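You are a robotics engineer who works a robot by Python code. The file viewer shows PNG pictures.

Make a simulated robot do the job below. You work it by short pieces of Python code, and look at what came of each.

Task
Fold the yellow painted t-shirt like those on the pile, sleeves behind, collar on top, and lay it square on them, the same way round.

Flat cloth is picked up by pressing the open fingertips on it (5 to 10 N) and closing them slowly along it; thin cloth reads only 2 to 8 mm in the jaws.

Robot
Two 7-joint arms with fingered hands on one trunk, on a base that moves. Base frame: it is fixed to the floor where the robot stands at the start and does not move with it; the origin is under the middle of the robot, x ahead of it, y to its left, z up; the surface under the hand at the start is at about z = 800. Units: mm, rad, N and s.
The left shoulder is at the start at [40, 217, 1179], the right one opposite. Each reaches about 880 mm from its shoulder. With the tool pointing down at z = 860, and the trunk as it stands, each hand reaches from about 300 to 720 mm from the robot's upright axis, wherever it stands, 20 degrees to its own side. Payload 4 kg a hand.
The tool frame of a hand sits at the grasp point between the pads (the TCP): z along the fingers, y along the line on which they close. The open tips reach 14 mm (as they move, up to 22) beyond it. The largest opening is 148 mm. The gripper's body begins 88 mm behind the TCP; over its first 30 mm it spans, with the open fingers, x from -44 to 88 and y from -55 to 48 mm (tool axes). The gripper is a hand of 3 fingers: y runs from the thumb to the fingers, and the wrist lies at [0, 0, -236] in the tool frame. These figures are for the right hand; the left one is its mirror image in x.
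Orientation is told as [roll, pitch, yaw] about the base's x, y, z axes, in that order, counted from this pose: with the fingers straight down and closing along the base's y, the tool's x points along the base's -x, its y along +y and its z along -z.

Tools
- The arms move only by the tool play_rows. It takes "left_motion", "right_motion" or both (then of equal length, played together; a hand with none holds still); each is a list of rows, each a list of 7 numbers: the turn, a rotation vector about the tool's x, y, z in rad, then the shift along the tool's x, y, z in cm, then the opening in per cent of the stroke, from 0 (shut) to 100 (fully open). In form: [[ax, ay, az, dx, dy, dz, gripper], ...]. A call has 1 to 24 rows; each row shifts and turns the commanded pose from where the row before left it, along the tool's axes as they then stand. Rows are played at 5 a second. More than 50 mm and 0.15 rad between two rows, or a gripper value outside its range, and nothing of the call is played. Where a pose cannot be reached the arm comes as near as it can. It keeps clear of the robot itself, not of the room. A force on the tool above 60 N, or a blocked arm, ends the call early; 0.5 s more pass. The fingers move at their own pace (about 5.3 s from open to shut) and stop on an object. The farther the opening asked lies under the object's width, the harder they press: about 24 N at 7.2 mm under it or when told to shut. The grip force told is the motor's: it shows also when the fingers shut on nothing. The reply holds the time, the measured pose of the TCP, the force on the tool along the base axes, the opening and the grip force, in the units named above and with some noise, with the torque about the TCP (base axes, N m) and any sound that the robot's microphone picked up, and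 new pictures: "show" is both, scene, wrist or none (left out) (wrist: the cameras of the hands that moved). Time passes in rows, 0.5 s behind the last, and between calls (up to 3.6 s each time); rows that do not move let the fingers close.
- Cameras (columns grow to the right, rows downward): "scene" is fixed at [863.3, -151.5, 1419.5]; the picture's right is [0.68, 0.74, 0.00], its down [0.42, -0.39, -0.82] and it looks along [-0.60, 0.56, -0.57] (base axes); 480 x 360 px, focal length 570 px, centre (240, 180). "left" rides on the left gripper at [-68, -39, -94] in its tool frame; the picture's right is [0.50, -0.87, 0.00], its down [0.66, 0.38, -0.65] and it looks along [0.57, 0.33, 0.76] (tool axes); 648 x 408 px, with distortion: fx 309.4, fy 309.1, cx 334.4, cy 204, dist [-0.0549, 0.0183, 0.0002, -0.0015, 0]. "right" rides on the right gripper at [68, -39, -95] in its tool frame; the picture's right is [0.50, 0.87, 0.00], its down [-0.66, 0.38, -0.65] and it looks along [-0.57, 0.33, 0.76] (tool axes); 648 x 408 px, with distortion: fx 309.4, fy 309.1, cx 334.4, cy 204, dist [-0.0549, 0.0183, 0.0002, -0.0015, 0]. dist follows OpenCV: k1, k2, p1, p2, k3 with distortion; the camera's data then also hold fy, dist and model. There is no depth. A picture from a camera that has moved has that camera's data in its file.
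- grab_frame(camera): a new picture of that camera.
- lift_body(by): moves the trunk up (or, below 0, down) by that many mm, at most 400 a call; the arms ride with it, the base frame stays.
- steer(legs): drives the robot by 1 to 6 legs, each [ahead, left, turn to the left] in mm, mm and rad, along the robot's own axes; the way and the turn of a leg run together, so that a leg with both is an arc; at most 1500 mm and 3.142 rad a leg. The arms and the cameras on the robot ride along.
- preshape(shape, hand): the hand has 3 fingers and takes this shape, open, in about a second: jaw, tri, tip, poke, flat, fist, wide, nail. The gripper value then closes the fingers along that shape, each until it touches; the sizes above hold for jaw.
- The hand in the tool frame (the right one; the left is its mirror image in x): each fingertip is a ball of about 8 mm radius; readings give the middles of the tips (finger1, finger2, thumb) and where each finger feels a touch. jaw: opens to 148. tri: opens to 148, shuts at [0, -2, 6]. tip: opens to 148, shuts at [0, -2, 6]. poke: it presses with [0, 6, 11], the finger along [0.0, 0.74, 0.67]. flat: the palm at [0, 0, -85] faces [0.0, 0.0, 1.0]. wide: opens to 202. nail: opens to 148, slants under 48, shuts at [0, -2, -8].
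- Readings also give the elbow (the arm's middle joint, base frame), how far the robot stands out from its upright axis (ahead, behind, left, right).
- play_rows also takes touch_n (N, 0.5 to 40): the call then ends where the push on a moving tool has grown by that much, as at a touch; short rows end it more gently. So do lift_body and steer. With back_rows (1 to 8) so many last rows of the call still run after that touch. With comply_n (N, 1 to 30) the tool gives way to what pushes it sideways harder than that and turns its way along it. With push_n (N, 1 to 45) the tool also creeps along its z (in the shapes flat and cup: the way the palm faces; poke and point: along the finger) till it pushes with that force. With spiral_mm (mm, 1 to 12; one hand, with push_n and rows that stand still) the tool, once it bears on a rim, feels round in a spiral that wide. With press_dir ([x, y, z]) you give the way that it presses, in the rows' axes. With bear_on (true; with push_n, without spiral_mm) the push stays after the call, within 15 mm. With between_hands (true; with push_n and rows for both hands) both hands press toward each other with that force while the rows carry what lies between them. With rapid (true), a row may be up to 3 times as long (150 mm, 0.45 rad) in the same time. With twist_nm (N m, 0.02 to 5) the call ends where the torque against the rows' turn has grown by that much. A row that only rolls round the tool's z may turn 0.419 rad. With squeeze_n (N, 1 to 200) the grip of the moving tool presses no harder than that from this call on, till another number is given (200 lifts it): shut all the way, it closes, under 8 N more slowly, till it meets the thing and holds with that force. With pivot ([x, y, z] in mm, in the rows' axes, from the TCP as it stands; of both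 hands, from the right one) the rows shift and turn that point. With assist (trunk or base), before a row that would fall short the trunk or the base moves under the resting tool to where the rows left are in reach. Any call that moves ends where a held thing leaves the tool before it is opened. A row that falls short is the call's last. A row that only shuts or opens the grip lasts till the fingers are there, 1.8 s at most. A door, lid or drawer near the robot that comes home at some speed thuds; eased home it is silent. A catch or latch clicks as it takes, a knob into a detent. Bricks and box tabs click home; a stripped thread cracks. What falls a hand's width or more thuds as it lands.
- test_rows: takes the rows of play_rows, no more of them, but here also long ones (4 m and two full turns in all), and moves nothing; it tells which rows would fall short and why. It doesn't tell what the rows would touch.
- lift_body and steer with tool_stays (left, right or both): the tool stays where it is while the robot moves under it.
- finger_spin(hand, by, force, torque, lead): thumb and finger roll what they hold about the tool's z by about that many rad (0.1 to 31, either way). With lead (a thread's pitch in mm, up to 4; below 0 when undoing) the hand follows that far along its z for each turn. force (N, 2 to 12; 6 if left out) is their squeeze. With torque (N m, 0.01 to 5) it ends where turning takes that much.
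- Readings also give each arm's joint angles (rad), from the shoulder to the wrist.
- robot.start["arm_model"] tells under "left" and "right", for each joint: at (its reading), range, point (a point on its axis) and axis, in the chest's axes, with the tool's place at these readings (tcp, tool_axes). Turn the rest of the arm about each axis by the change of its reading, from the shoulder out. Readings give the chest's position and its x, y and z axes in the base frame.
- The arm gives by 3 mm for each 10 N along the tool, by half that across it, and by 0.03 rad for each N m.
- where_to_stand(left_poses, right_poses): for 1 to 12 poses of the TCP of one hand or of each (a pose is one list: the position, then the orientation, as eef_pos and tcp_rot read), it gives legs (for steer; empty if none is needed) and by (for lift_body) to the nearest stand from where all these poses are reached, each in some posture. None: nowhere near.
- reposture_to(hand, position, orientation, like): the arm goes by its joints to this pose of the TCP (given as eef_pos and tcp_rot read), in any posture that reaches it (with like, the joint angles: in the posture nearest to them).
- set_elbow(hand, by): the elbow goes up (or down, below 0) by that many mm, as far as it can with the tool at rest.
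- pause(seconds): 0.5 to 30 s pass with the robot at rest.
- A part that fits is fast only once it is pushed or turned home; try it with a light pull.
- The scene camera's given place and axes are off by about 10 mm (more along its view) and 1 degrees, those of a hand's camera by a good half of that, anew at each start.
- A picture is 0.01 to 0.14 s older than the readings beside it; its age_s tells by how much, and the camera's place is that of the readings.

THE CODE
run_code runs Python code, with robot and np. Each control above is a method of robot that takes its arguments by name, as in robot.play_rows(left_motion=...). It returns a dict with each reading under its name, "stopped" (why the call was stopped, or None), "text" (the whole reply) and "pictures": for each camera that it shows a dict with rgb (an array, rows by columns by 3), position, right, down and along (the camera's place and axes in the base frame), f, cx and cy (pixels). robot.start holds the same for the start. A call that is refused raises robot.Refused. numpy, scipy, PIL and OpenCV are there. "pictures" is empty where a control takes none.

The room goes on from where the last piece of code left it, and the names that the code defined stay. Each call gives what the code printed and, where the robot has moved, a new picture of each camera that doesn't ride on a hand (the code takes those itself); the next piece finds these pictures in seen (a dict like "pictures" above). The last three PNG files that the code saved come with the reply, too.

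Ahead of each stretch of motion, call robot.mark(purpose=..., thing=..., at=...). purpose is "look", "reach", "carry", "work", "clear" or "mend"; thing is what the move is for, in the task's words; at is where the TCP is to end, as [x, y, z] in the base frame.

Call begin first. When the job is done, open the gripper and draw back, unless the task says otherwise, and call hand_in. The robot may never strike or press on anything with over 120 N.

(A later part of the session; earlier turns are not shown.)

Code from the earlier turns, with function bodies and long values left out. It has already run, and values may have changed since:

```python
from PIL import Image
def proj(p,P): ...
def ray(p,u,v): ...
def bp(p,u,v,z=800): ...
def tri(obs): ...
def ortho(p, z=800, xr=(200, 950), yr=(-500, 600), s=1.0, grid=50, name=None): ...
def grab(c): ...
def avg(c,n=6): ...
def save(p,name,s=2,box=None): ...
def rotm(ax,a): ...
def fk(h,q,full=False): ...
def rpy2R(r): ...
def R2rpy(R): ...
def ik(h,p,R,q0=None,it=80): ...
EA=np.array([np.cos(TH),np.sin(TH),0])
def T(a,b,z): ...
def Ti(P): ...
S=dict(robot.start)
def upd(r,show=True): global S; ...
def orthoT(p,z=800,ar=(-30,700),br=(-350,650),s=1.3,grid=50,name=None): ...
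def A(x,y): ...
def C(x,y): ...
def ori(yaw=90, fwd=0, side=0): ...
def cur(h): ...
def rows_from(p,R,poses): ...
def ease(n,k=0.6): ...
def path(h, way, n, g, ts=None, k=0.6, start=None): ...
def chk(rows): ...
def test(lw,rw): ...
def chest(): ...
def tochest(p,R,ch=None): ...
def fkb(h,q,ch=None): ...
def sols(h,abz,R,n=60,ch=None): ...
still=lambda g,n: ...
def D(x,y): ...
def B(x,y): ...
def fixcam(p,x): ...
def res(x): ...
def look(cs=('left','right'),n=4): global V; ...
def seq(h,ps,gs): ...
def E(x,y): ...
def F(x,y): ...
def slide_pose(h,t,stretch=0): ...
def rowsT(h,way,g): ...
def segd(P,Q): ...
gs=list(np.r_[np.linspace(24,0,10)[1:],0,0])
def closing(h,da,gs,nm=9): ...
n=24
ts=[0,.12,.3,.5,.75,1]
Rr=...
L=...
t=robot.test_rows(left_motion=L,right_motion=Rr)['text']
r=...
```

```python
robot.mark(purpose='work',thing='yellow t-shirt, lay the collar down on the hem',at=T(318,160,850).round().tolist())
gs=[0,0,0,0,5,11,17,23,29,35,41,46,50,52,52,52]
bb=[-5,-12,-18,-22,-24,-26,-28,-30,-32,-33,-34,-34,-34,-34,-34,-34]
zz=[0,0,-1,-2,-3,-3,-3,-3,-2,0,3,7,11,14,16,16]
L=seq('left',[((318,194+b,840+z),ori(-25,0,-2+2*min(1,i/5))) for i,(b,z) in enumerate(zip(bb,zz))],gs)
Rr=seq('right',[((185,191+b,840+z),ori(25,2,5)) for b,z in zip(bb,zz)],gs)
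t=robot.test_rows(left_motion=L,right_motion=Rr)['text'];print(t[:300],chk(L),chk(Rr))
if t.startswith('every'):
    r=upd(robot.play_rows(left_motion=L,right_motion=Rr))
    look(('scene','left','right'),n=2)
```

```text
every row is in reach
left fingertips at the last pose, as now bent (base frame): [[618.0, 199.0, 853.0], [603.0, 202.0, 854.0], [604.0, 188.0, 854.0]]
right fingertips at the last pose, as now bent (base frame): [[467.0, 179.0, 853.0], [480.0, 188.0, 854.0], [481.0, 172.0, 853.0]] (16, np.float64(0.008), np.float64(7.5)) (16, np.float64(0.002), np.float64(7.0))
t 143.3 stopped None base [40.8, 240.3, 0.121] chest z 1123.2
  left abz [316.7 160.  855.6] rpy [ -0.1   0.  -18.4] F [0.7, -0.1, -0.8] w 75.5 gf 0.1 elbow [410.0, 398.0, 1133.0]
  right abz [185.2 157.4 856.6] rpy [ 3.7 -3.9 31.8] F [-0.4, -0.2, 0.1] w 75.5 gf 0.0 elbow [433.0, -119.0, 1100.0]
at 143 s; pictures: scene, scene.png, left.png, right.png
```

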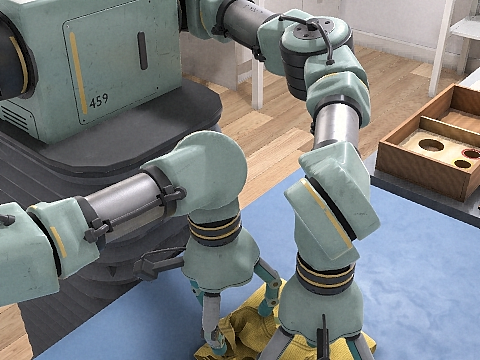

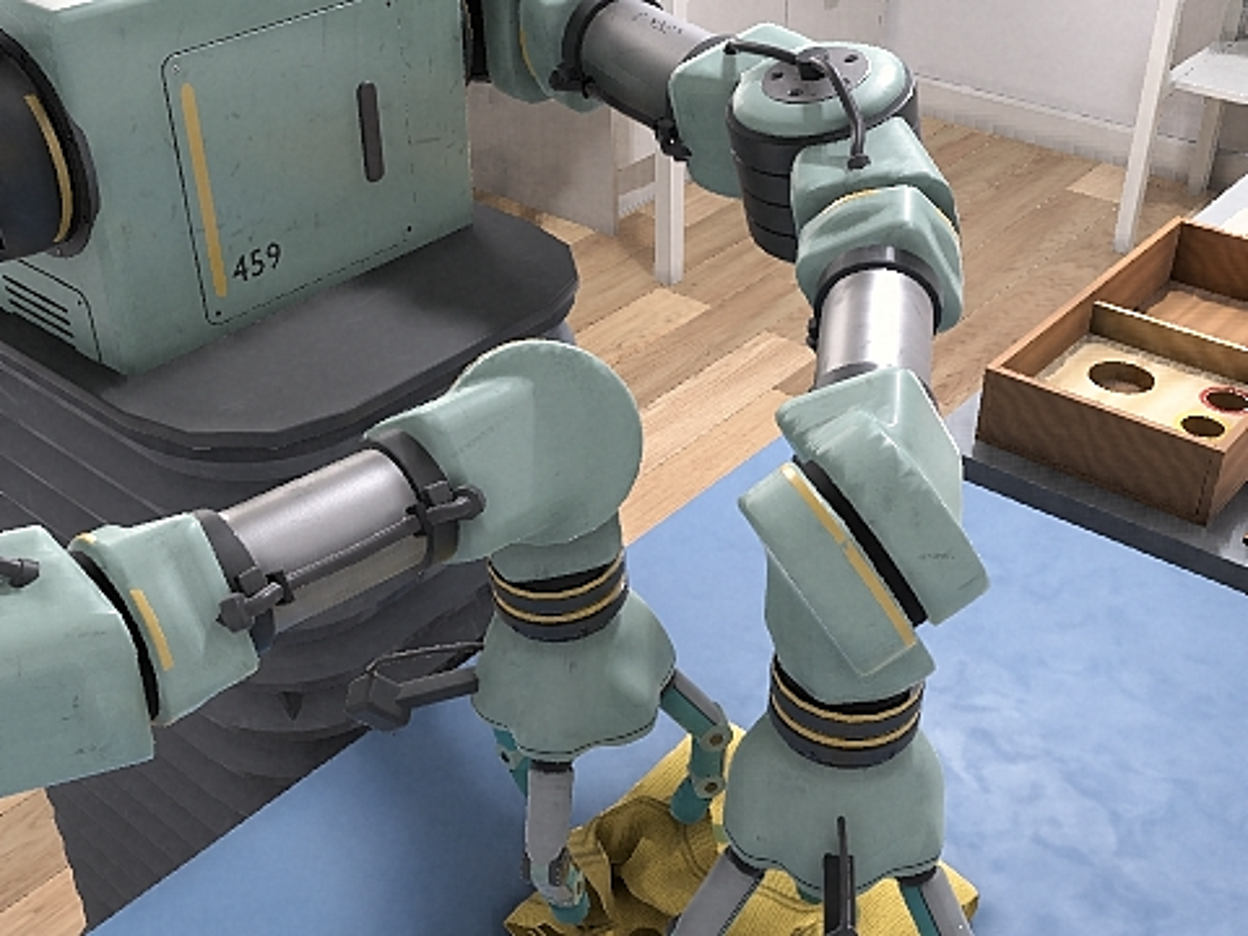

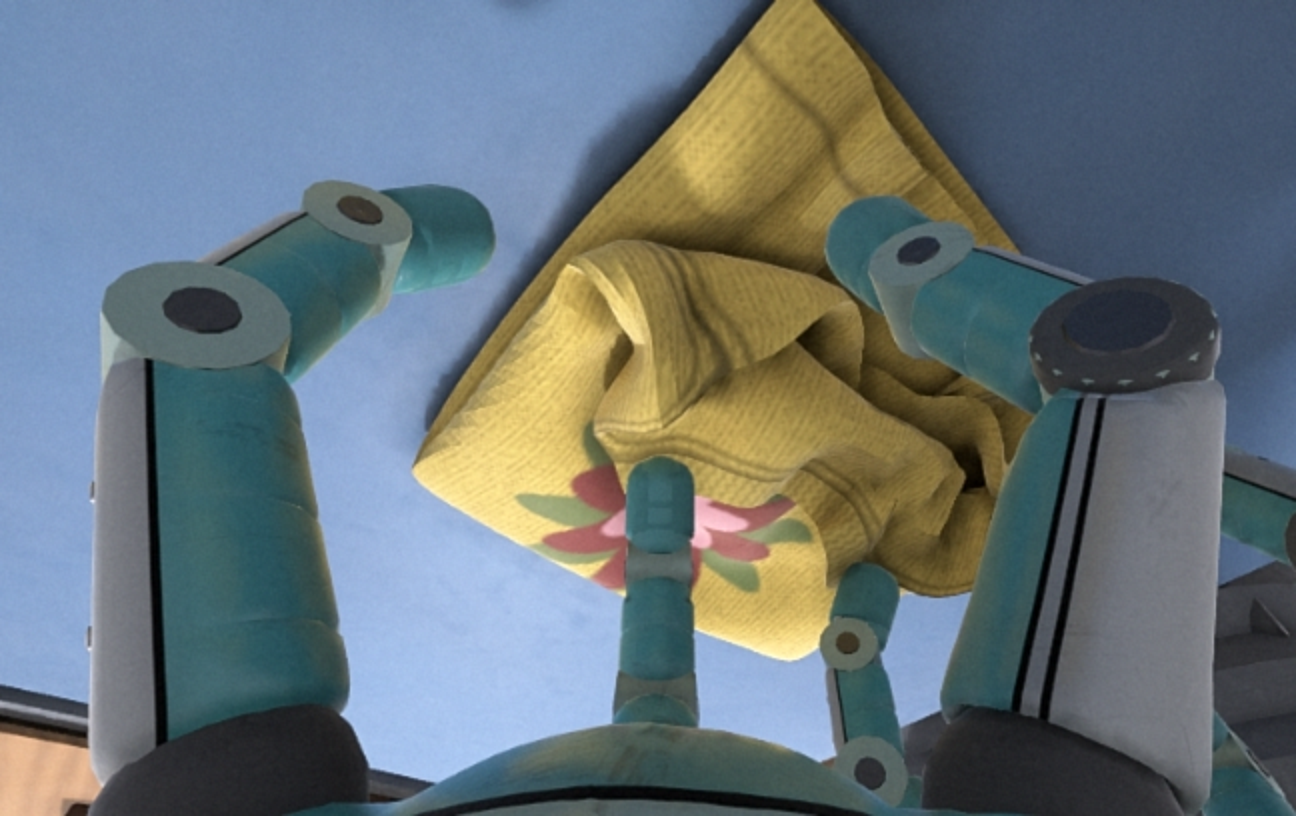

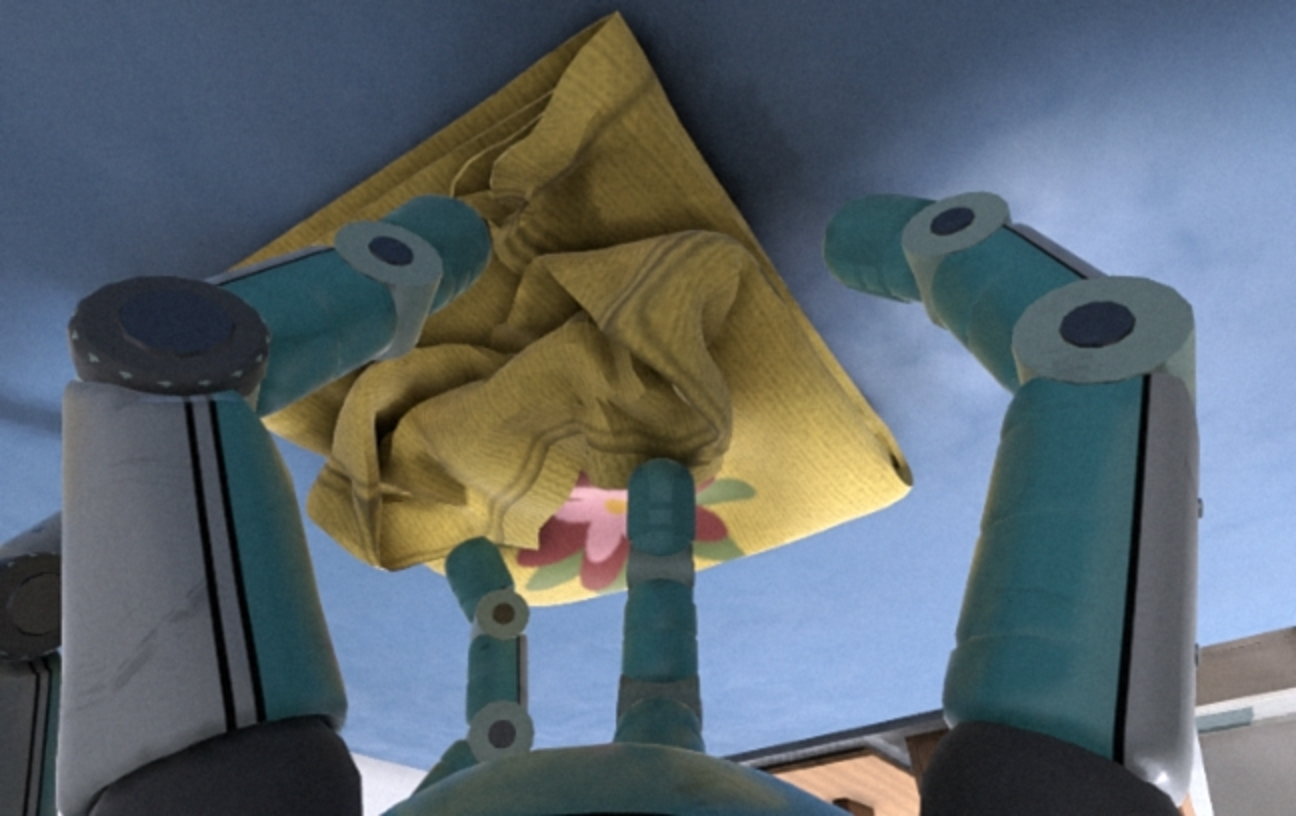

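```python
Vc=V
robot.mark(purpose='mend',thing='yellow t-shirt, stroke the turned-back collar flat',at=T(250,225,880).round().tolist())
n=16
L=path('left',[((322,190,900),ori(-15,0,-3)),((335,330,960),ori(30,0,-3)),((330,450,1000),ori(75,0,0))],n,list(np.linspace(52,100,n)))
Rr=path('right',[((188,165,885),ori(22,1,2)),((215,195,893),ori(10,0,-10)),((250,222,885),ori(0,0,-22))],n,list(np.linspace(52,68,n)),ts=[0,.35,.7,1])
t=robot.test_rows(left_motion=L,right_motion=Rr)['text'];print(t[:300],chk(L),chk(Rr))
if t.startswith('every'):
    r=upd(robot.play_rows(left_motion=L,right_motion=Rr))
    look(('scene','left','right'),n=3)
```

```text
every row is in reach
left fingertips at the last pose, as now bent (base frame): [[567.0, 530.0, 994.0], [556.0, 450.0, 994.0], [630.0, 481.0, 994.0]]
right fingertips at the last pose, as now bent (base frame): [[490.0, 265.0, 871.0], [570.0, 275.0, 870.0], [538.0, 207.0, 897.0]] (16, np.float64(0.157), np.float64(28.5)) (16, np.float64(0.068), np.float64(11.3))
Traceback (most recent call last):
  File "code61", line 8, in <module>
    r=upd(robot.play_rows(left_motion=L,right_motion=Rr))
          ~~~~~~~~~~~~~~~^^^^^^^^^^^^^^^^^^^^^^^^^^^^^^^
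Refused: row 11 steps farther than a row can; nothing moved
at 144 s; pictures: scene
```

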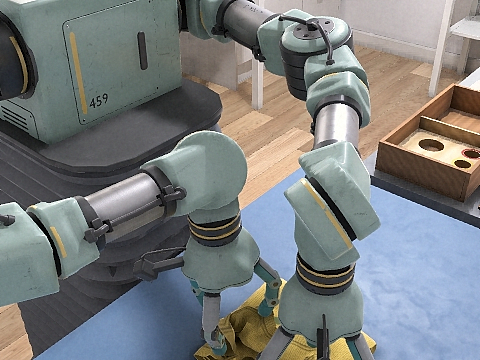

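```python
n=19
L=path('left',[((322,190,900),ori(-15,0,-3)),((335,330,960),ori(30,0,-3)),((330,450,1000),ori(75,0,0))],n,list(np.linspace(52,100,n)))
Rr=path('right',[((188,165,885),ori(22,1,2)),((215,195,893),ori(10,0,-10)),((250,222,885),ori(0,0,-22))],n,list(np.linspace(52,68,n)),ts=[0,.35,.7,1])
t=robot.test_rows(left_motion=L,right_motion=Rr)['text'];print(t[:30],chk(L),chk(Rr))
if t.startswith('every'):
    r=upd(robot.play_rows(left_motion=L,right_motion=Rr))
    look(('scene','left','right'),n=3)
```

```text
every row is in reach
left fin (19, np.float64(0.132), np.float64(24.0)) (19, np.float64(0.058), np.float64(9.6))
t 149.8 stopped None base [40.8, 240.3, 0.121] chest z 1123.9
  left abz [ 329.4  450.4 1000.1] rpy [-0.1  0.1 82.2] F [0.4, 0.0, -0.7] w 146.2 gf 0.0 elbow [352.0, 649.0, 1218.0]
  right abz [249.3 222.6 884.4] rpy [-22.    0.    7.3] F [1.8, 0.1, 0.5] w 100.7 gf 0.0 elbow [464.0, 69.0, 1162.0]
at 150 s; pictures: scene, scene.png, left.png, right.png
```

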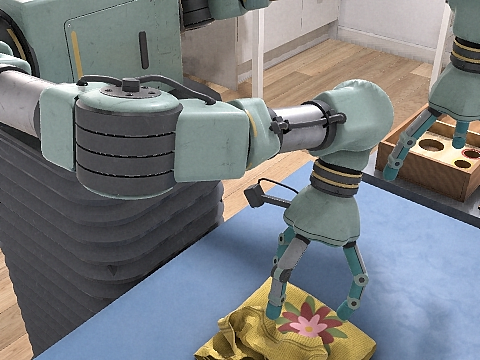

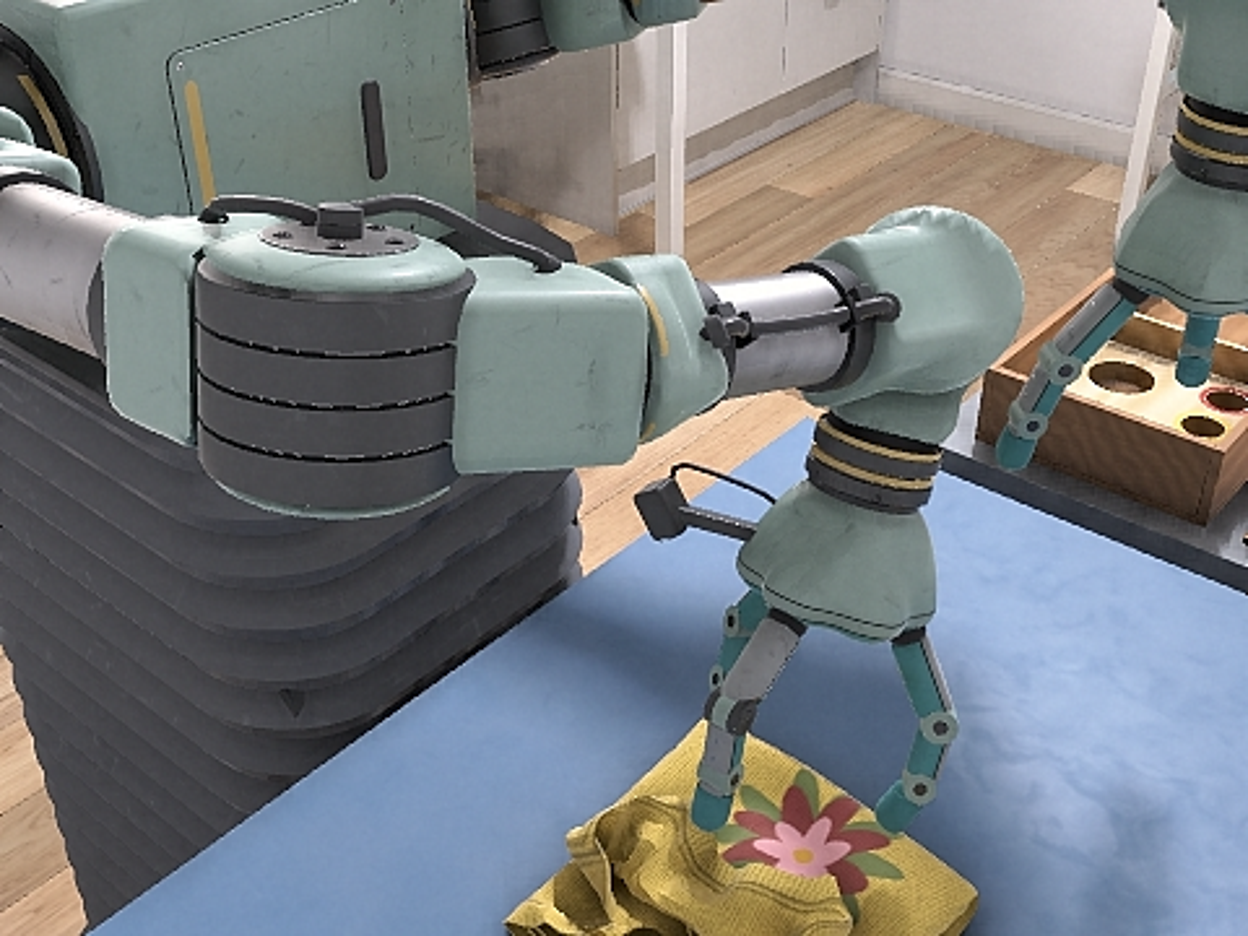

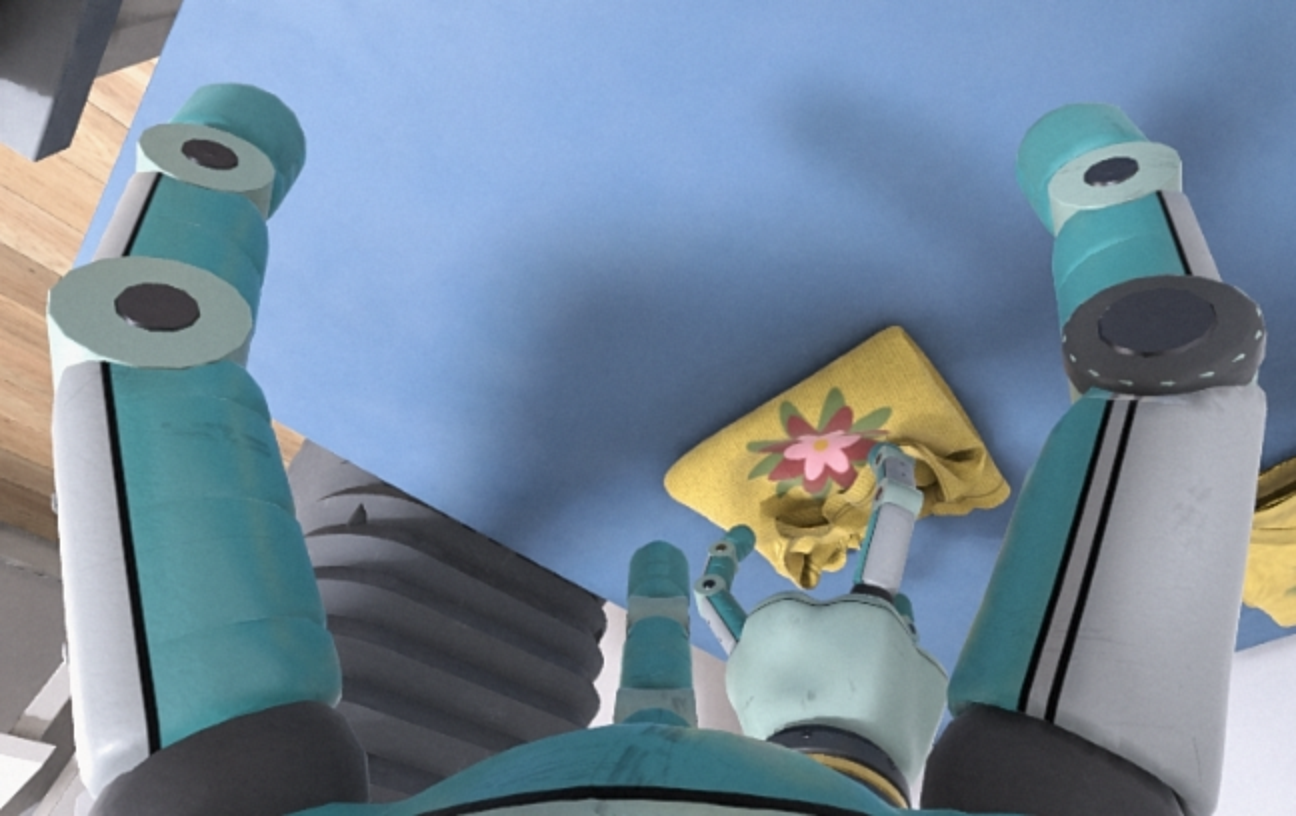

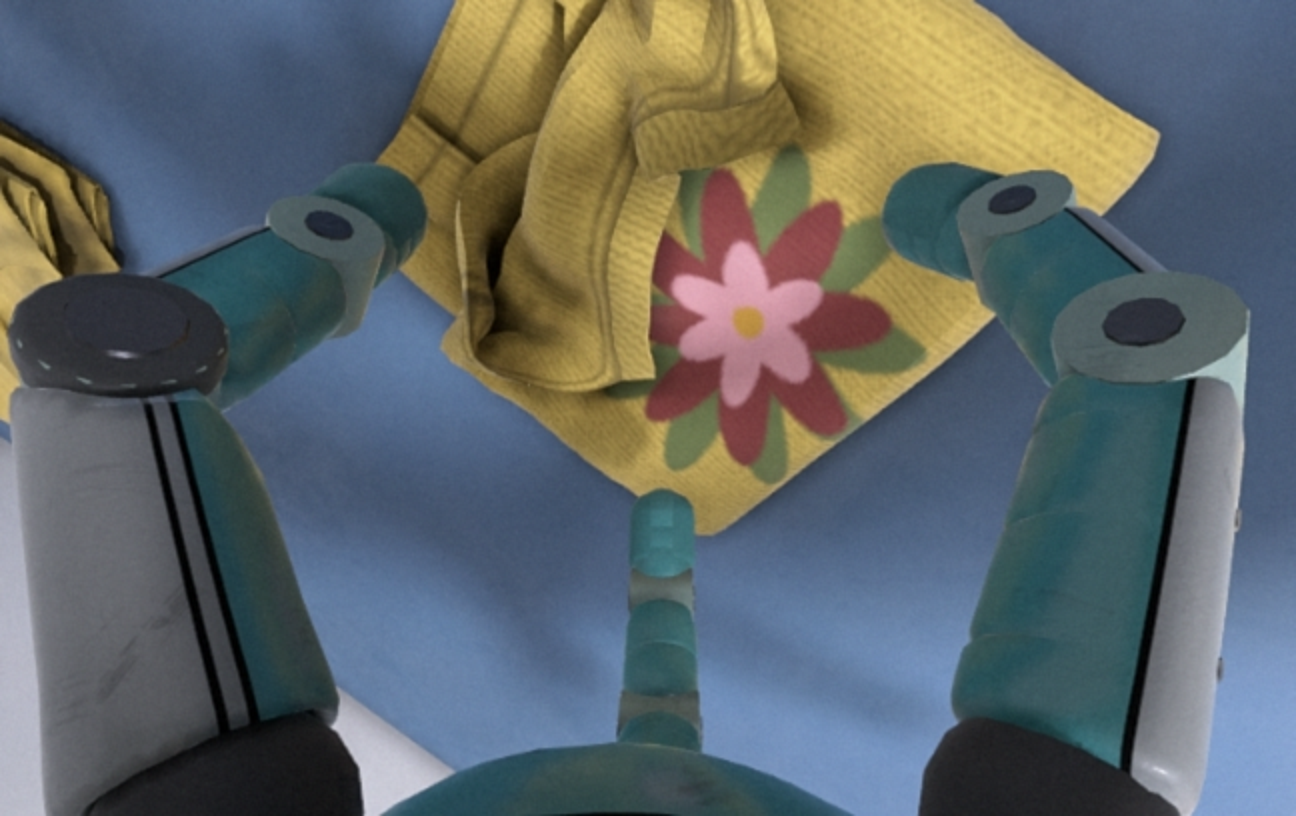

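```python
sc=V['scene'];rr=V['right'];ll=V['left']
for k,obs_ in {'flower':[(rr,*C(748,322)),(sc,*D(803,856)),(ll,*C(821,444))],
 'far tip':[(rr,*C(654,377)),(Vc['right'],*C(539,548)),(sc,*D(833,876))],
 'near tip':[(rr,*C(801,141)),(ll,*C(776,497))],
 'kink':[(rr,*C(666,176)),(Vc['right'],*C(582,472)),(Vc['left'],*C(783,483))],
 'fold near':[(rr,*C(1160,132)),(sc,*D(706,716)),(ll,*C(665,485))],
 'fold far':[(rr,*C(712,535)),(sc,*D(978,890)),(ll,*C(897,326))],
 'leaf near':[(rr,*C(793,146)),(ll,*C(748,476))],
 'leaf far':[(rr,*C(672,470)),(ll,*C(891,408)),(sc,*D(903,877))]}.items():
    X,e=tri(obs_);print(k,Ti(X).round(1),e)
orthoT(rr,z=818,ar=(130,370),br=(80,330),s=3.5,grid=25,name='a.png')
orthoT(sc,z=818,ar=(130,370),br=(80,330),s=3.5,grid=25,name='b.png')
orthoT(ll,z=818,ar=(130,370),br=(80,330),s=3.5,grid=25,name='c.png')
```

```text
flower [259.9 235.2 816.8] [array([ 2.7, -0.9]), array([0.4, 0.3]), array([1. , 0.6])]
far tip [286.  221.3 833.9] [array([ 0.8, -1.1]), array([-0.7,  0.7]), array([0.1, 0. ])]
near tip [209.5 217.2 819. ] [array([ 3.4, -1.1]), array([1.3, 0.1])]
kink [242.9 195.1 828.2] [array([-1.4, 12.9]), array([-0.2, -8.9]), array([5.7, 5.8])]
fold near [161.9 280.9 820.8] [array([ 5.7, -2.4]), array([1.2, 1.5]), array([0.1, 1.1])]
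fold far [341.3 276.4 813.1] [array([3.3, 0. ]), array([1. , 1.2]), array([0.8, 1.9])]
leaf near [206.  223.1 802.7] [array([23.8, -5.6]), array([9.3, 1.1])]
leaf far [312.6 244.8 831.8] [array([ 1.8, -0.5]), array([0.9, 0.6]), array([0.2, 0.2])]
at 150 s; pictures: a.png, b.png, c.png
```

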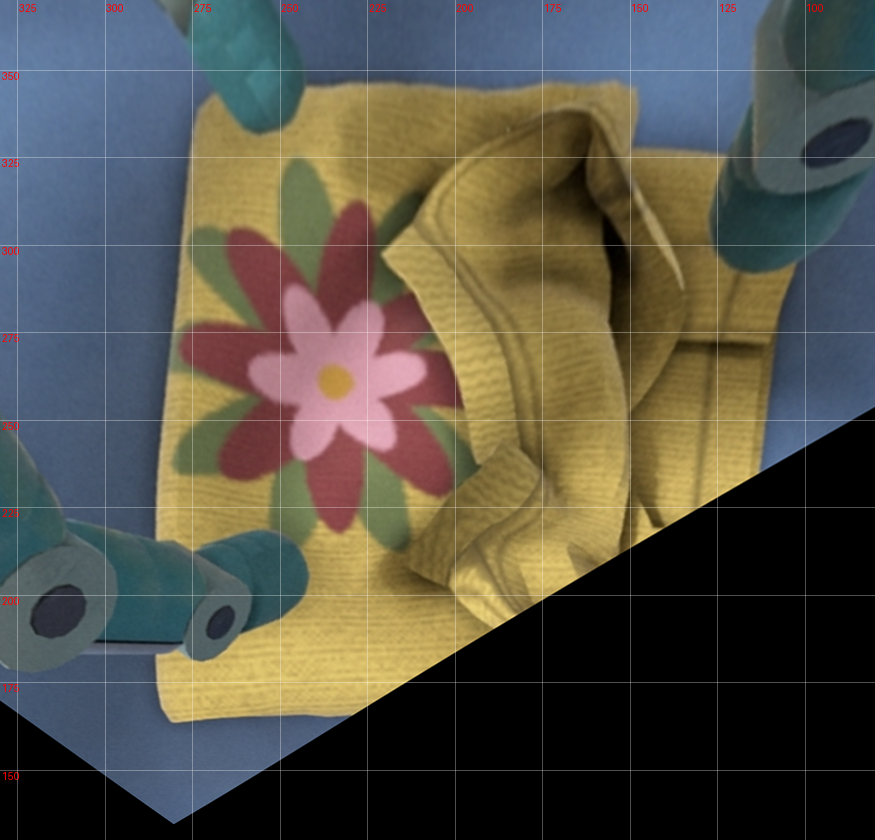

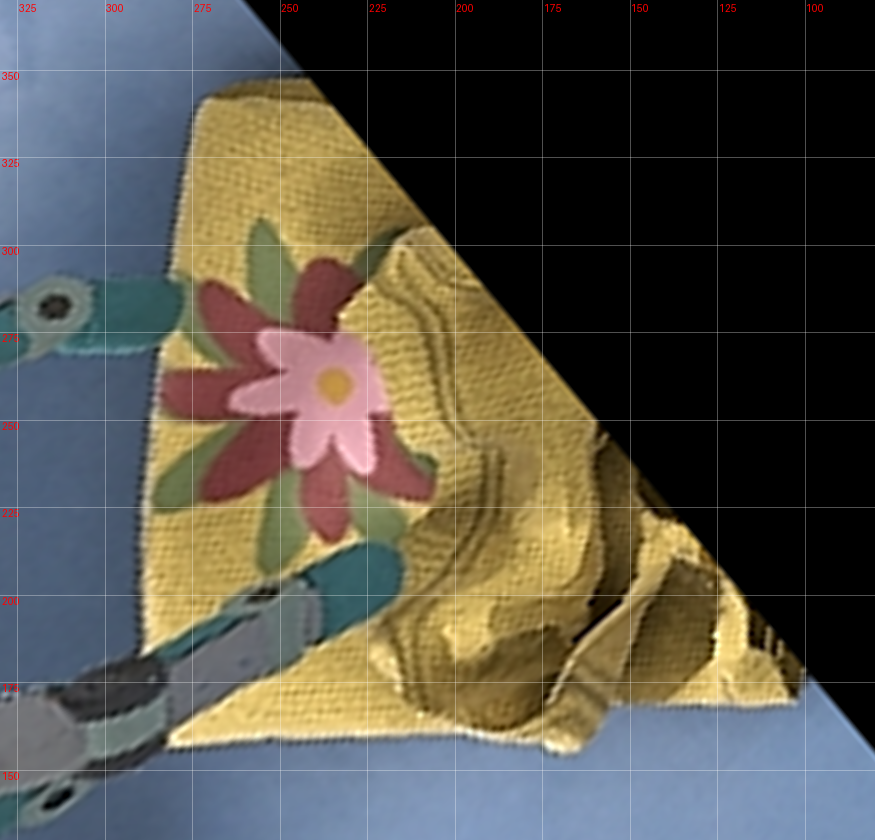

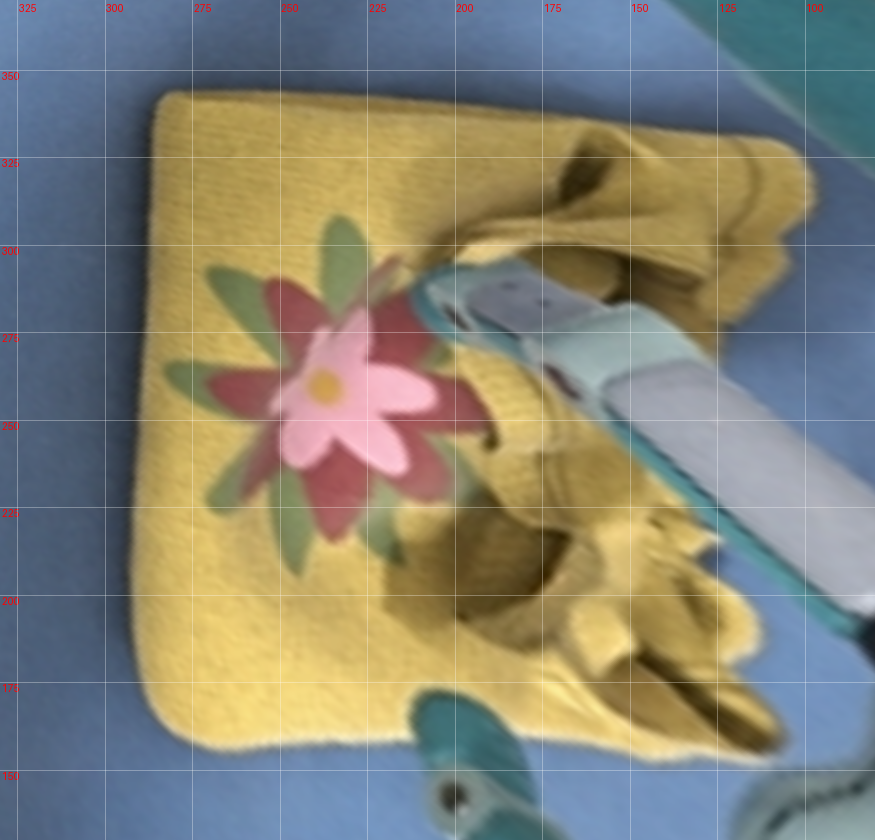

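```python
look(('left','right','scene'),4)
print(S.keys())
```

```text
dict_keys(['stopped', 'text', 'time_s', 'left_eef_pos', 'left_tcp_rot', 'left_contact_force', 'left_ft_torque', 'left_grip_width', 'left_finger_force', 'left_shape', 'left_fingertips', 'left_joint angles', 'left_elbow', 'right_eef_pos', 'right_tcp_rot', 'right_contact_force', 'right_ft_torque', 'right_grip_width', 'right_finger_force', 'right_shape', 'right_fingertips', 'right_joint angles', 'right_elbow', 'trunk travel left (down, up)', 'robot x, y, heading', 'stands out', 'chest position', 'chest axes', 'pictures', 'arm_model', "right joints allow a turn about the tool's z of", "left joints allow a turn about the tool's z of", 'left_mean force', 'right_mean force', 'right_touch'])
at 150 s; pictures: left.png, right.png, scene.png
```

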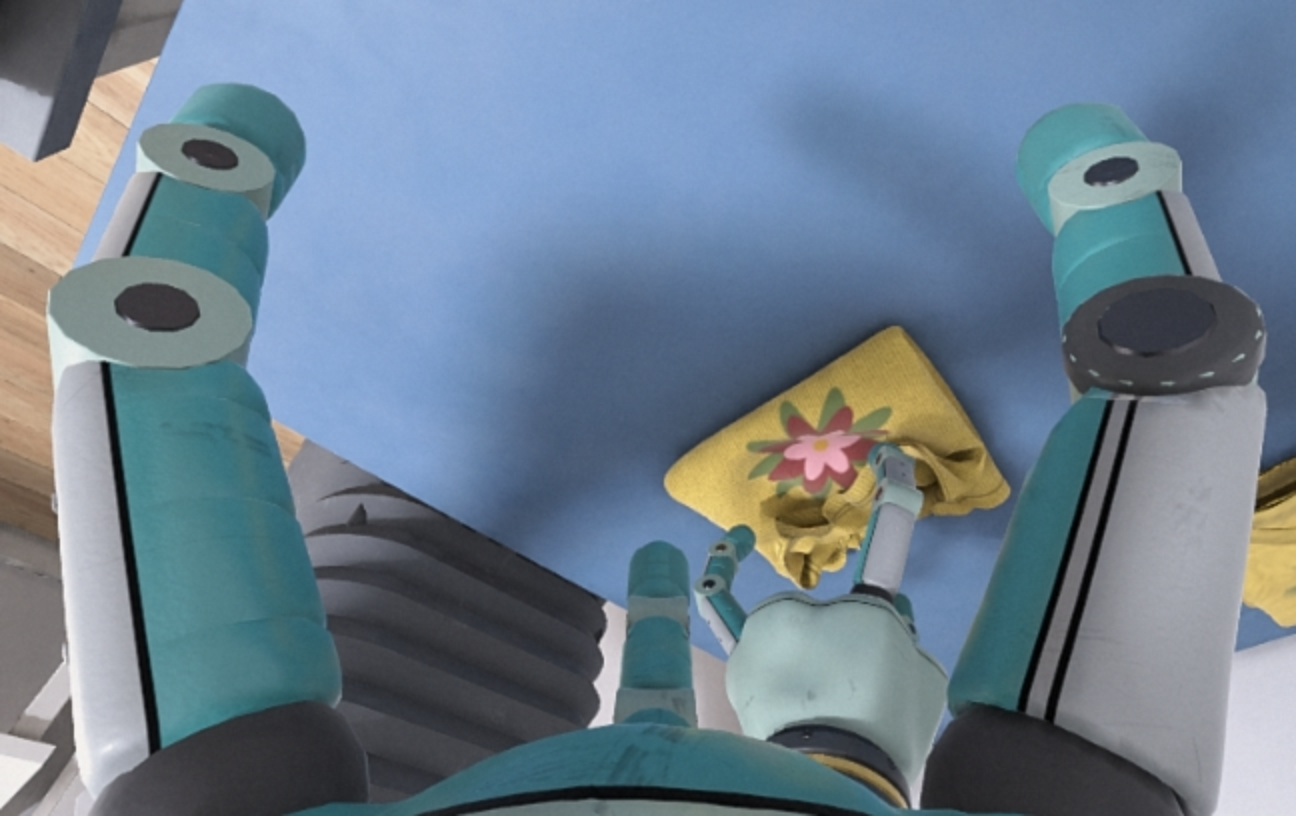

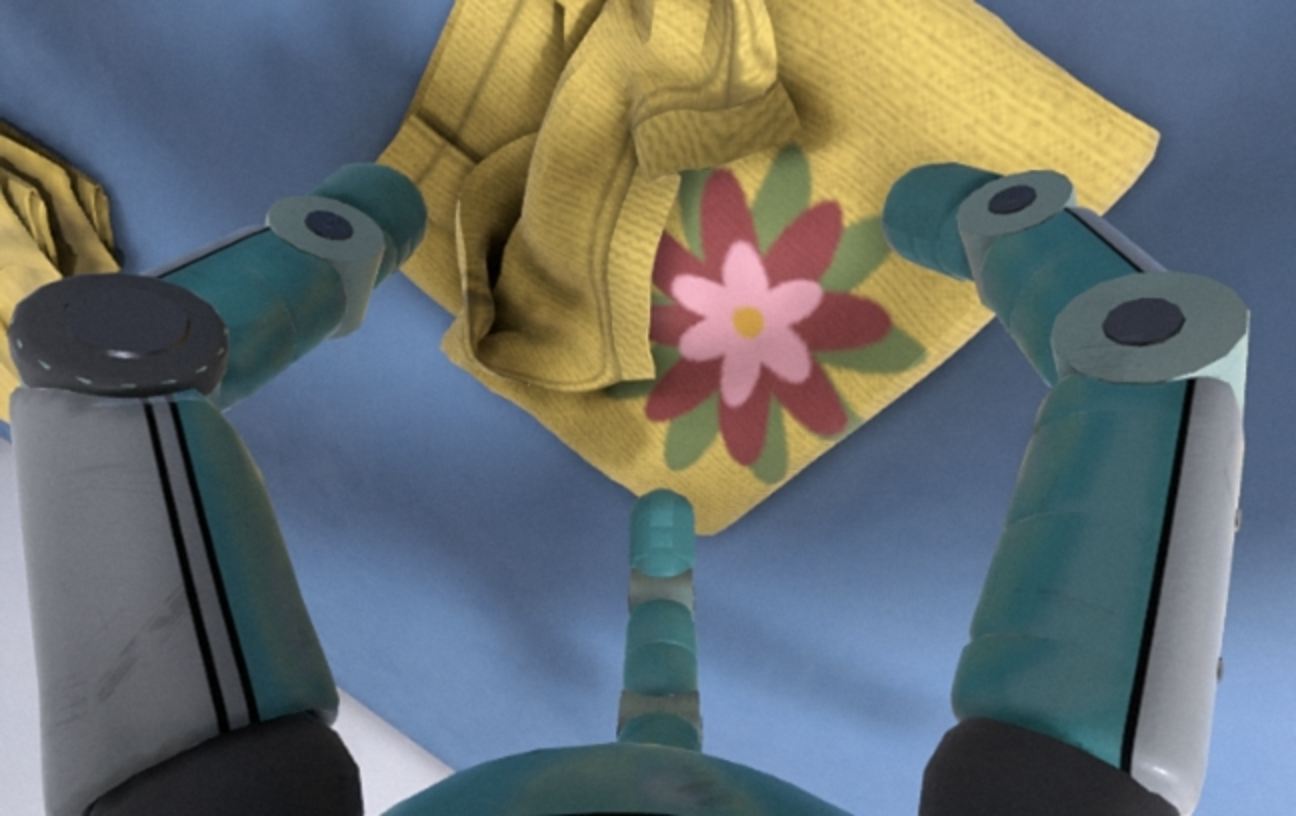

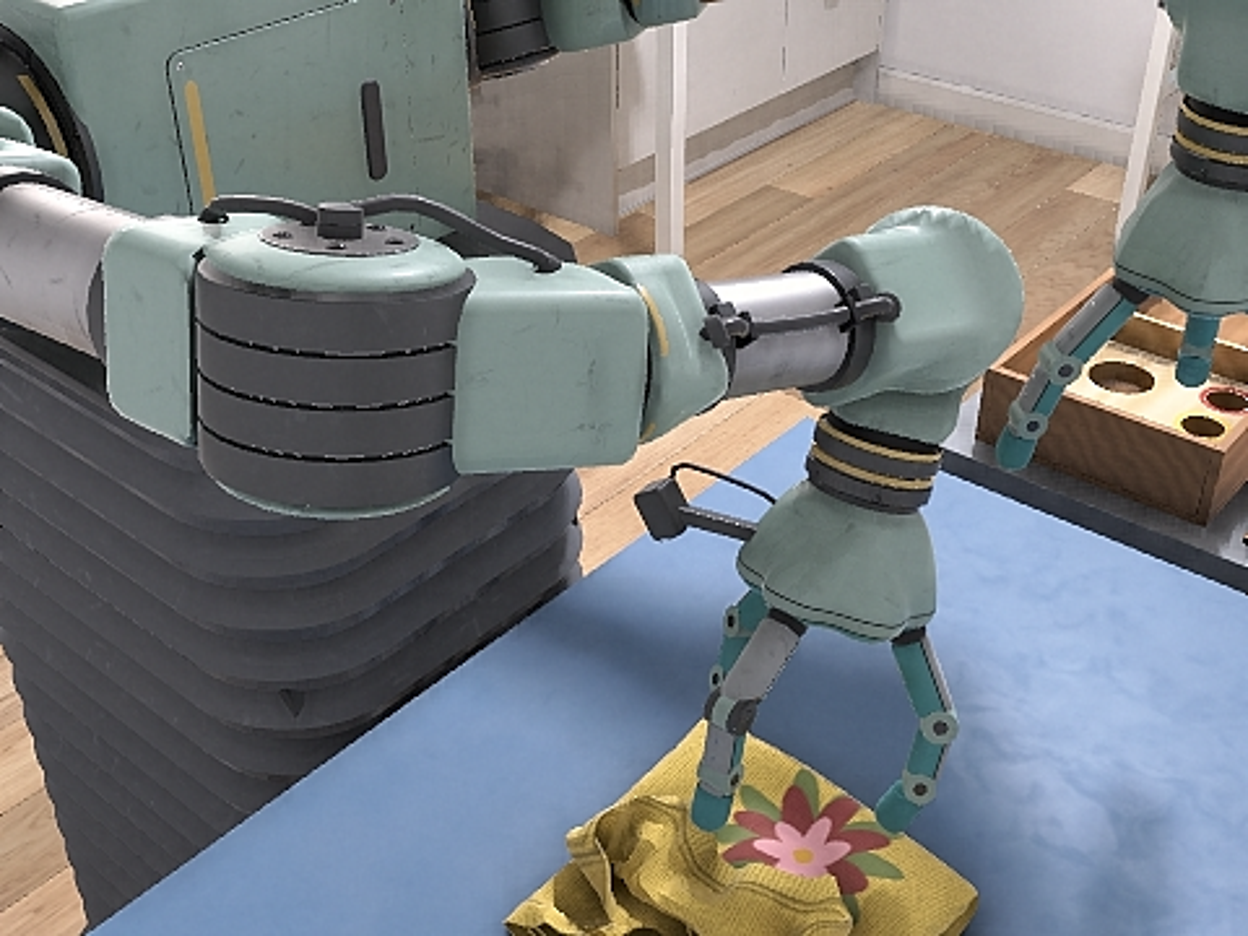

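```python
print(S['right_fingertips'], S['right_grip_width'], Ti(cur('right')[0]))
A=orthoT(V['right'],822,(140,370),(60,320),3.2,20)
B=orthoT(V['left'],822,(140,370),(60,320),3.2,20)
Cc=orthoT(V['scene'],822,(140,370),(60,320),3.2,20)
W=Image.new('RGB',(A.width*2,A.height)); W.paste(A,(0,0)); W.paste(Cc,(A.width,0)); W.save('o.png'); B.save('o2.png')
```

```text
[[50.7, 29.5, 6.1], [-50.2, 28.3, 6.8], [0.3, -57.5, 6.1]] 100.7 [249.34441942 222.60999642 884.4       ]
at 150 s; pictures: o.png, o2.png
```

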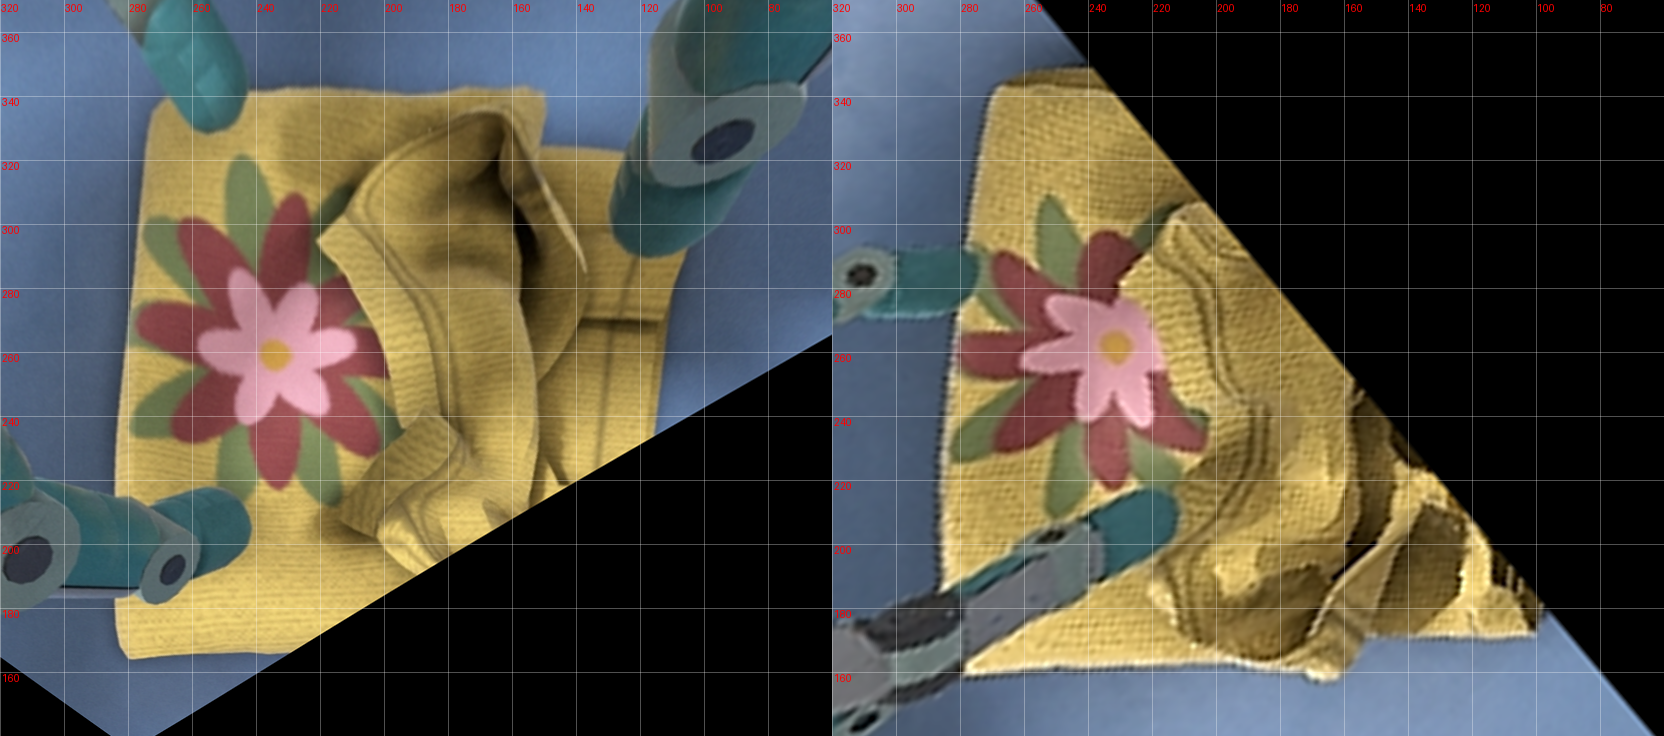

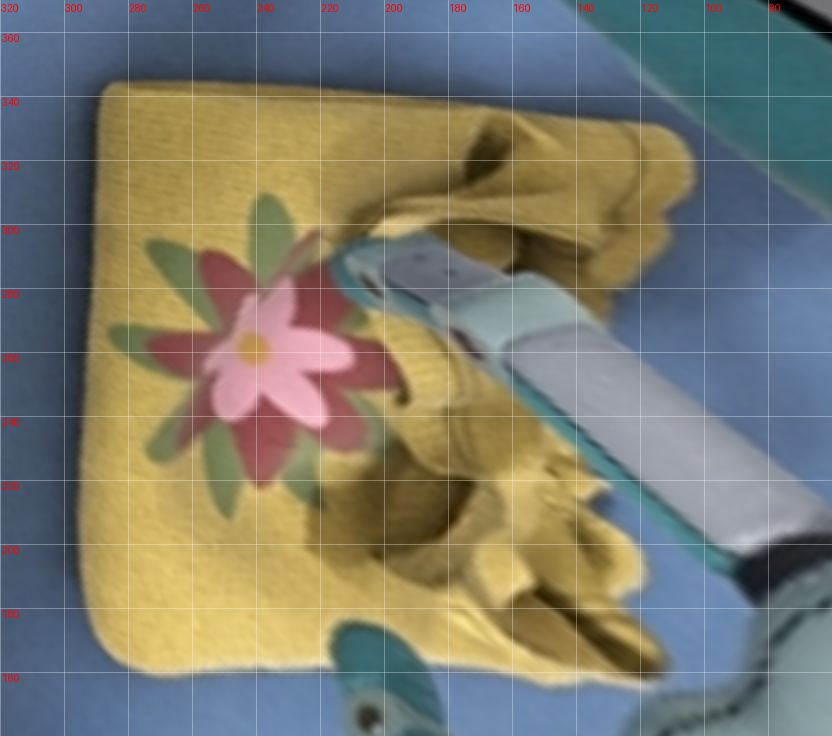

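```python
robot.mark(purpose='mend',thing='collar of the yellow t-shirt',at=list(T(249,70,850)))
R_=ori(0,0,-22)
n=10
rows=path('right',[((249,219,856),R_),((249,208,845),R_),((249,190,843.5),R_),((249,160,846),R_)],n,[64,60]+[60]*(n-2))
chk(rows)
r=robot.play_rows(right_motion=rows); upd(r)
print(r['stopped'],Ti(cur('right')[0]),r['right_contact_force'],r.get('right_touch'),r['right_grip_width'])
look(('left','right','scene'),3)
```

```text
t 152.1 stopped None base [40.8, 240.3, 0.121] chest z 1123.9
  left abz [ 329.2  450.  1000.1] rpy [-0.1  0.1 82.2] F [0.4, -0.1, -0.6] w 146.2 gf 0.0 elbow [352.0, 649.0, 1218.0]
  right abz [248.1 160.  846.9] rpy [-22.    0.1   6.9] F [1.0, 0.2, 0.9] w 88.6 gf 0.1 elbow [467.0, 11.0, 1139.0]
None [248.11509019 159.9941937  846.9       ] [1.0, 0.2, 0.9] None 88.6
at 152 s; pictures: scene, left.png, right.png, scene.png
```

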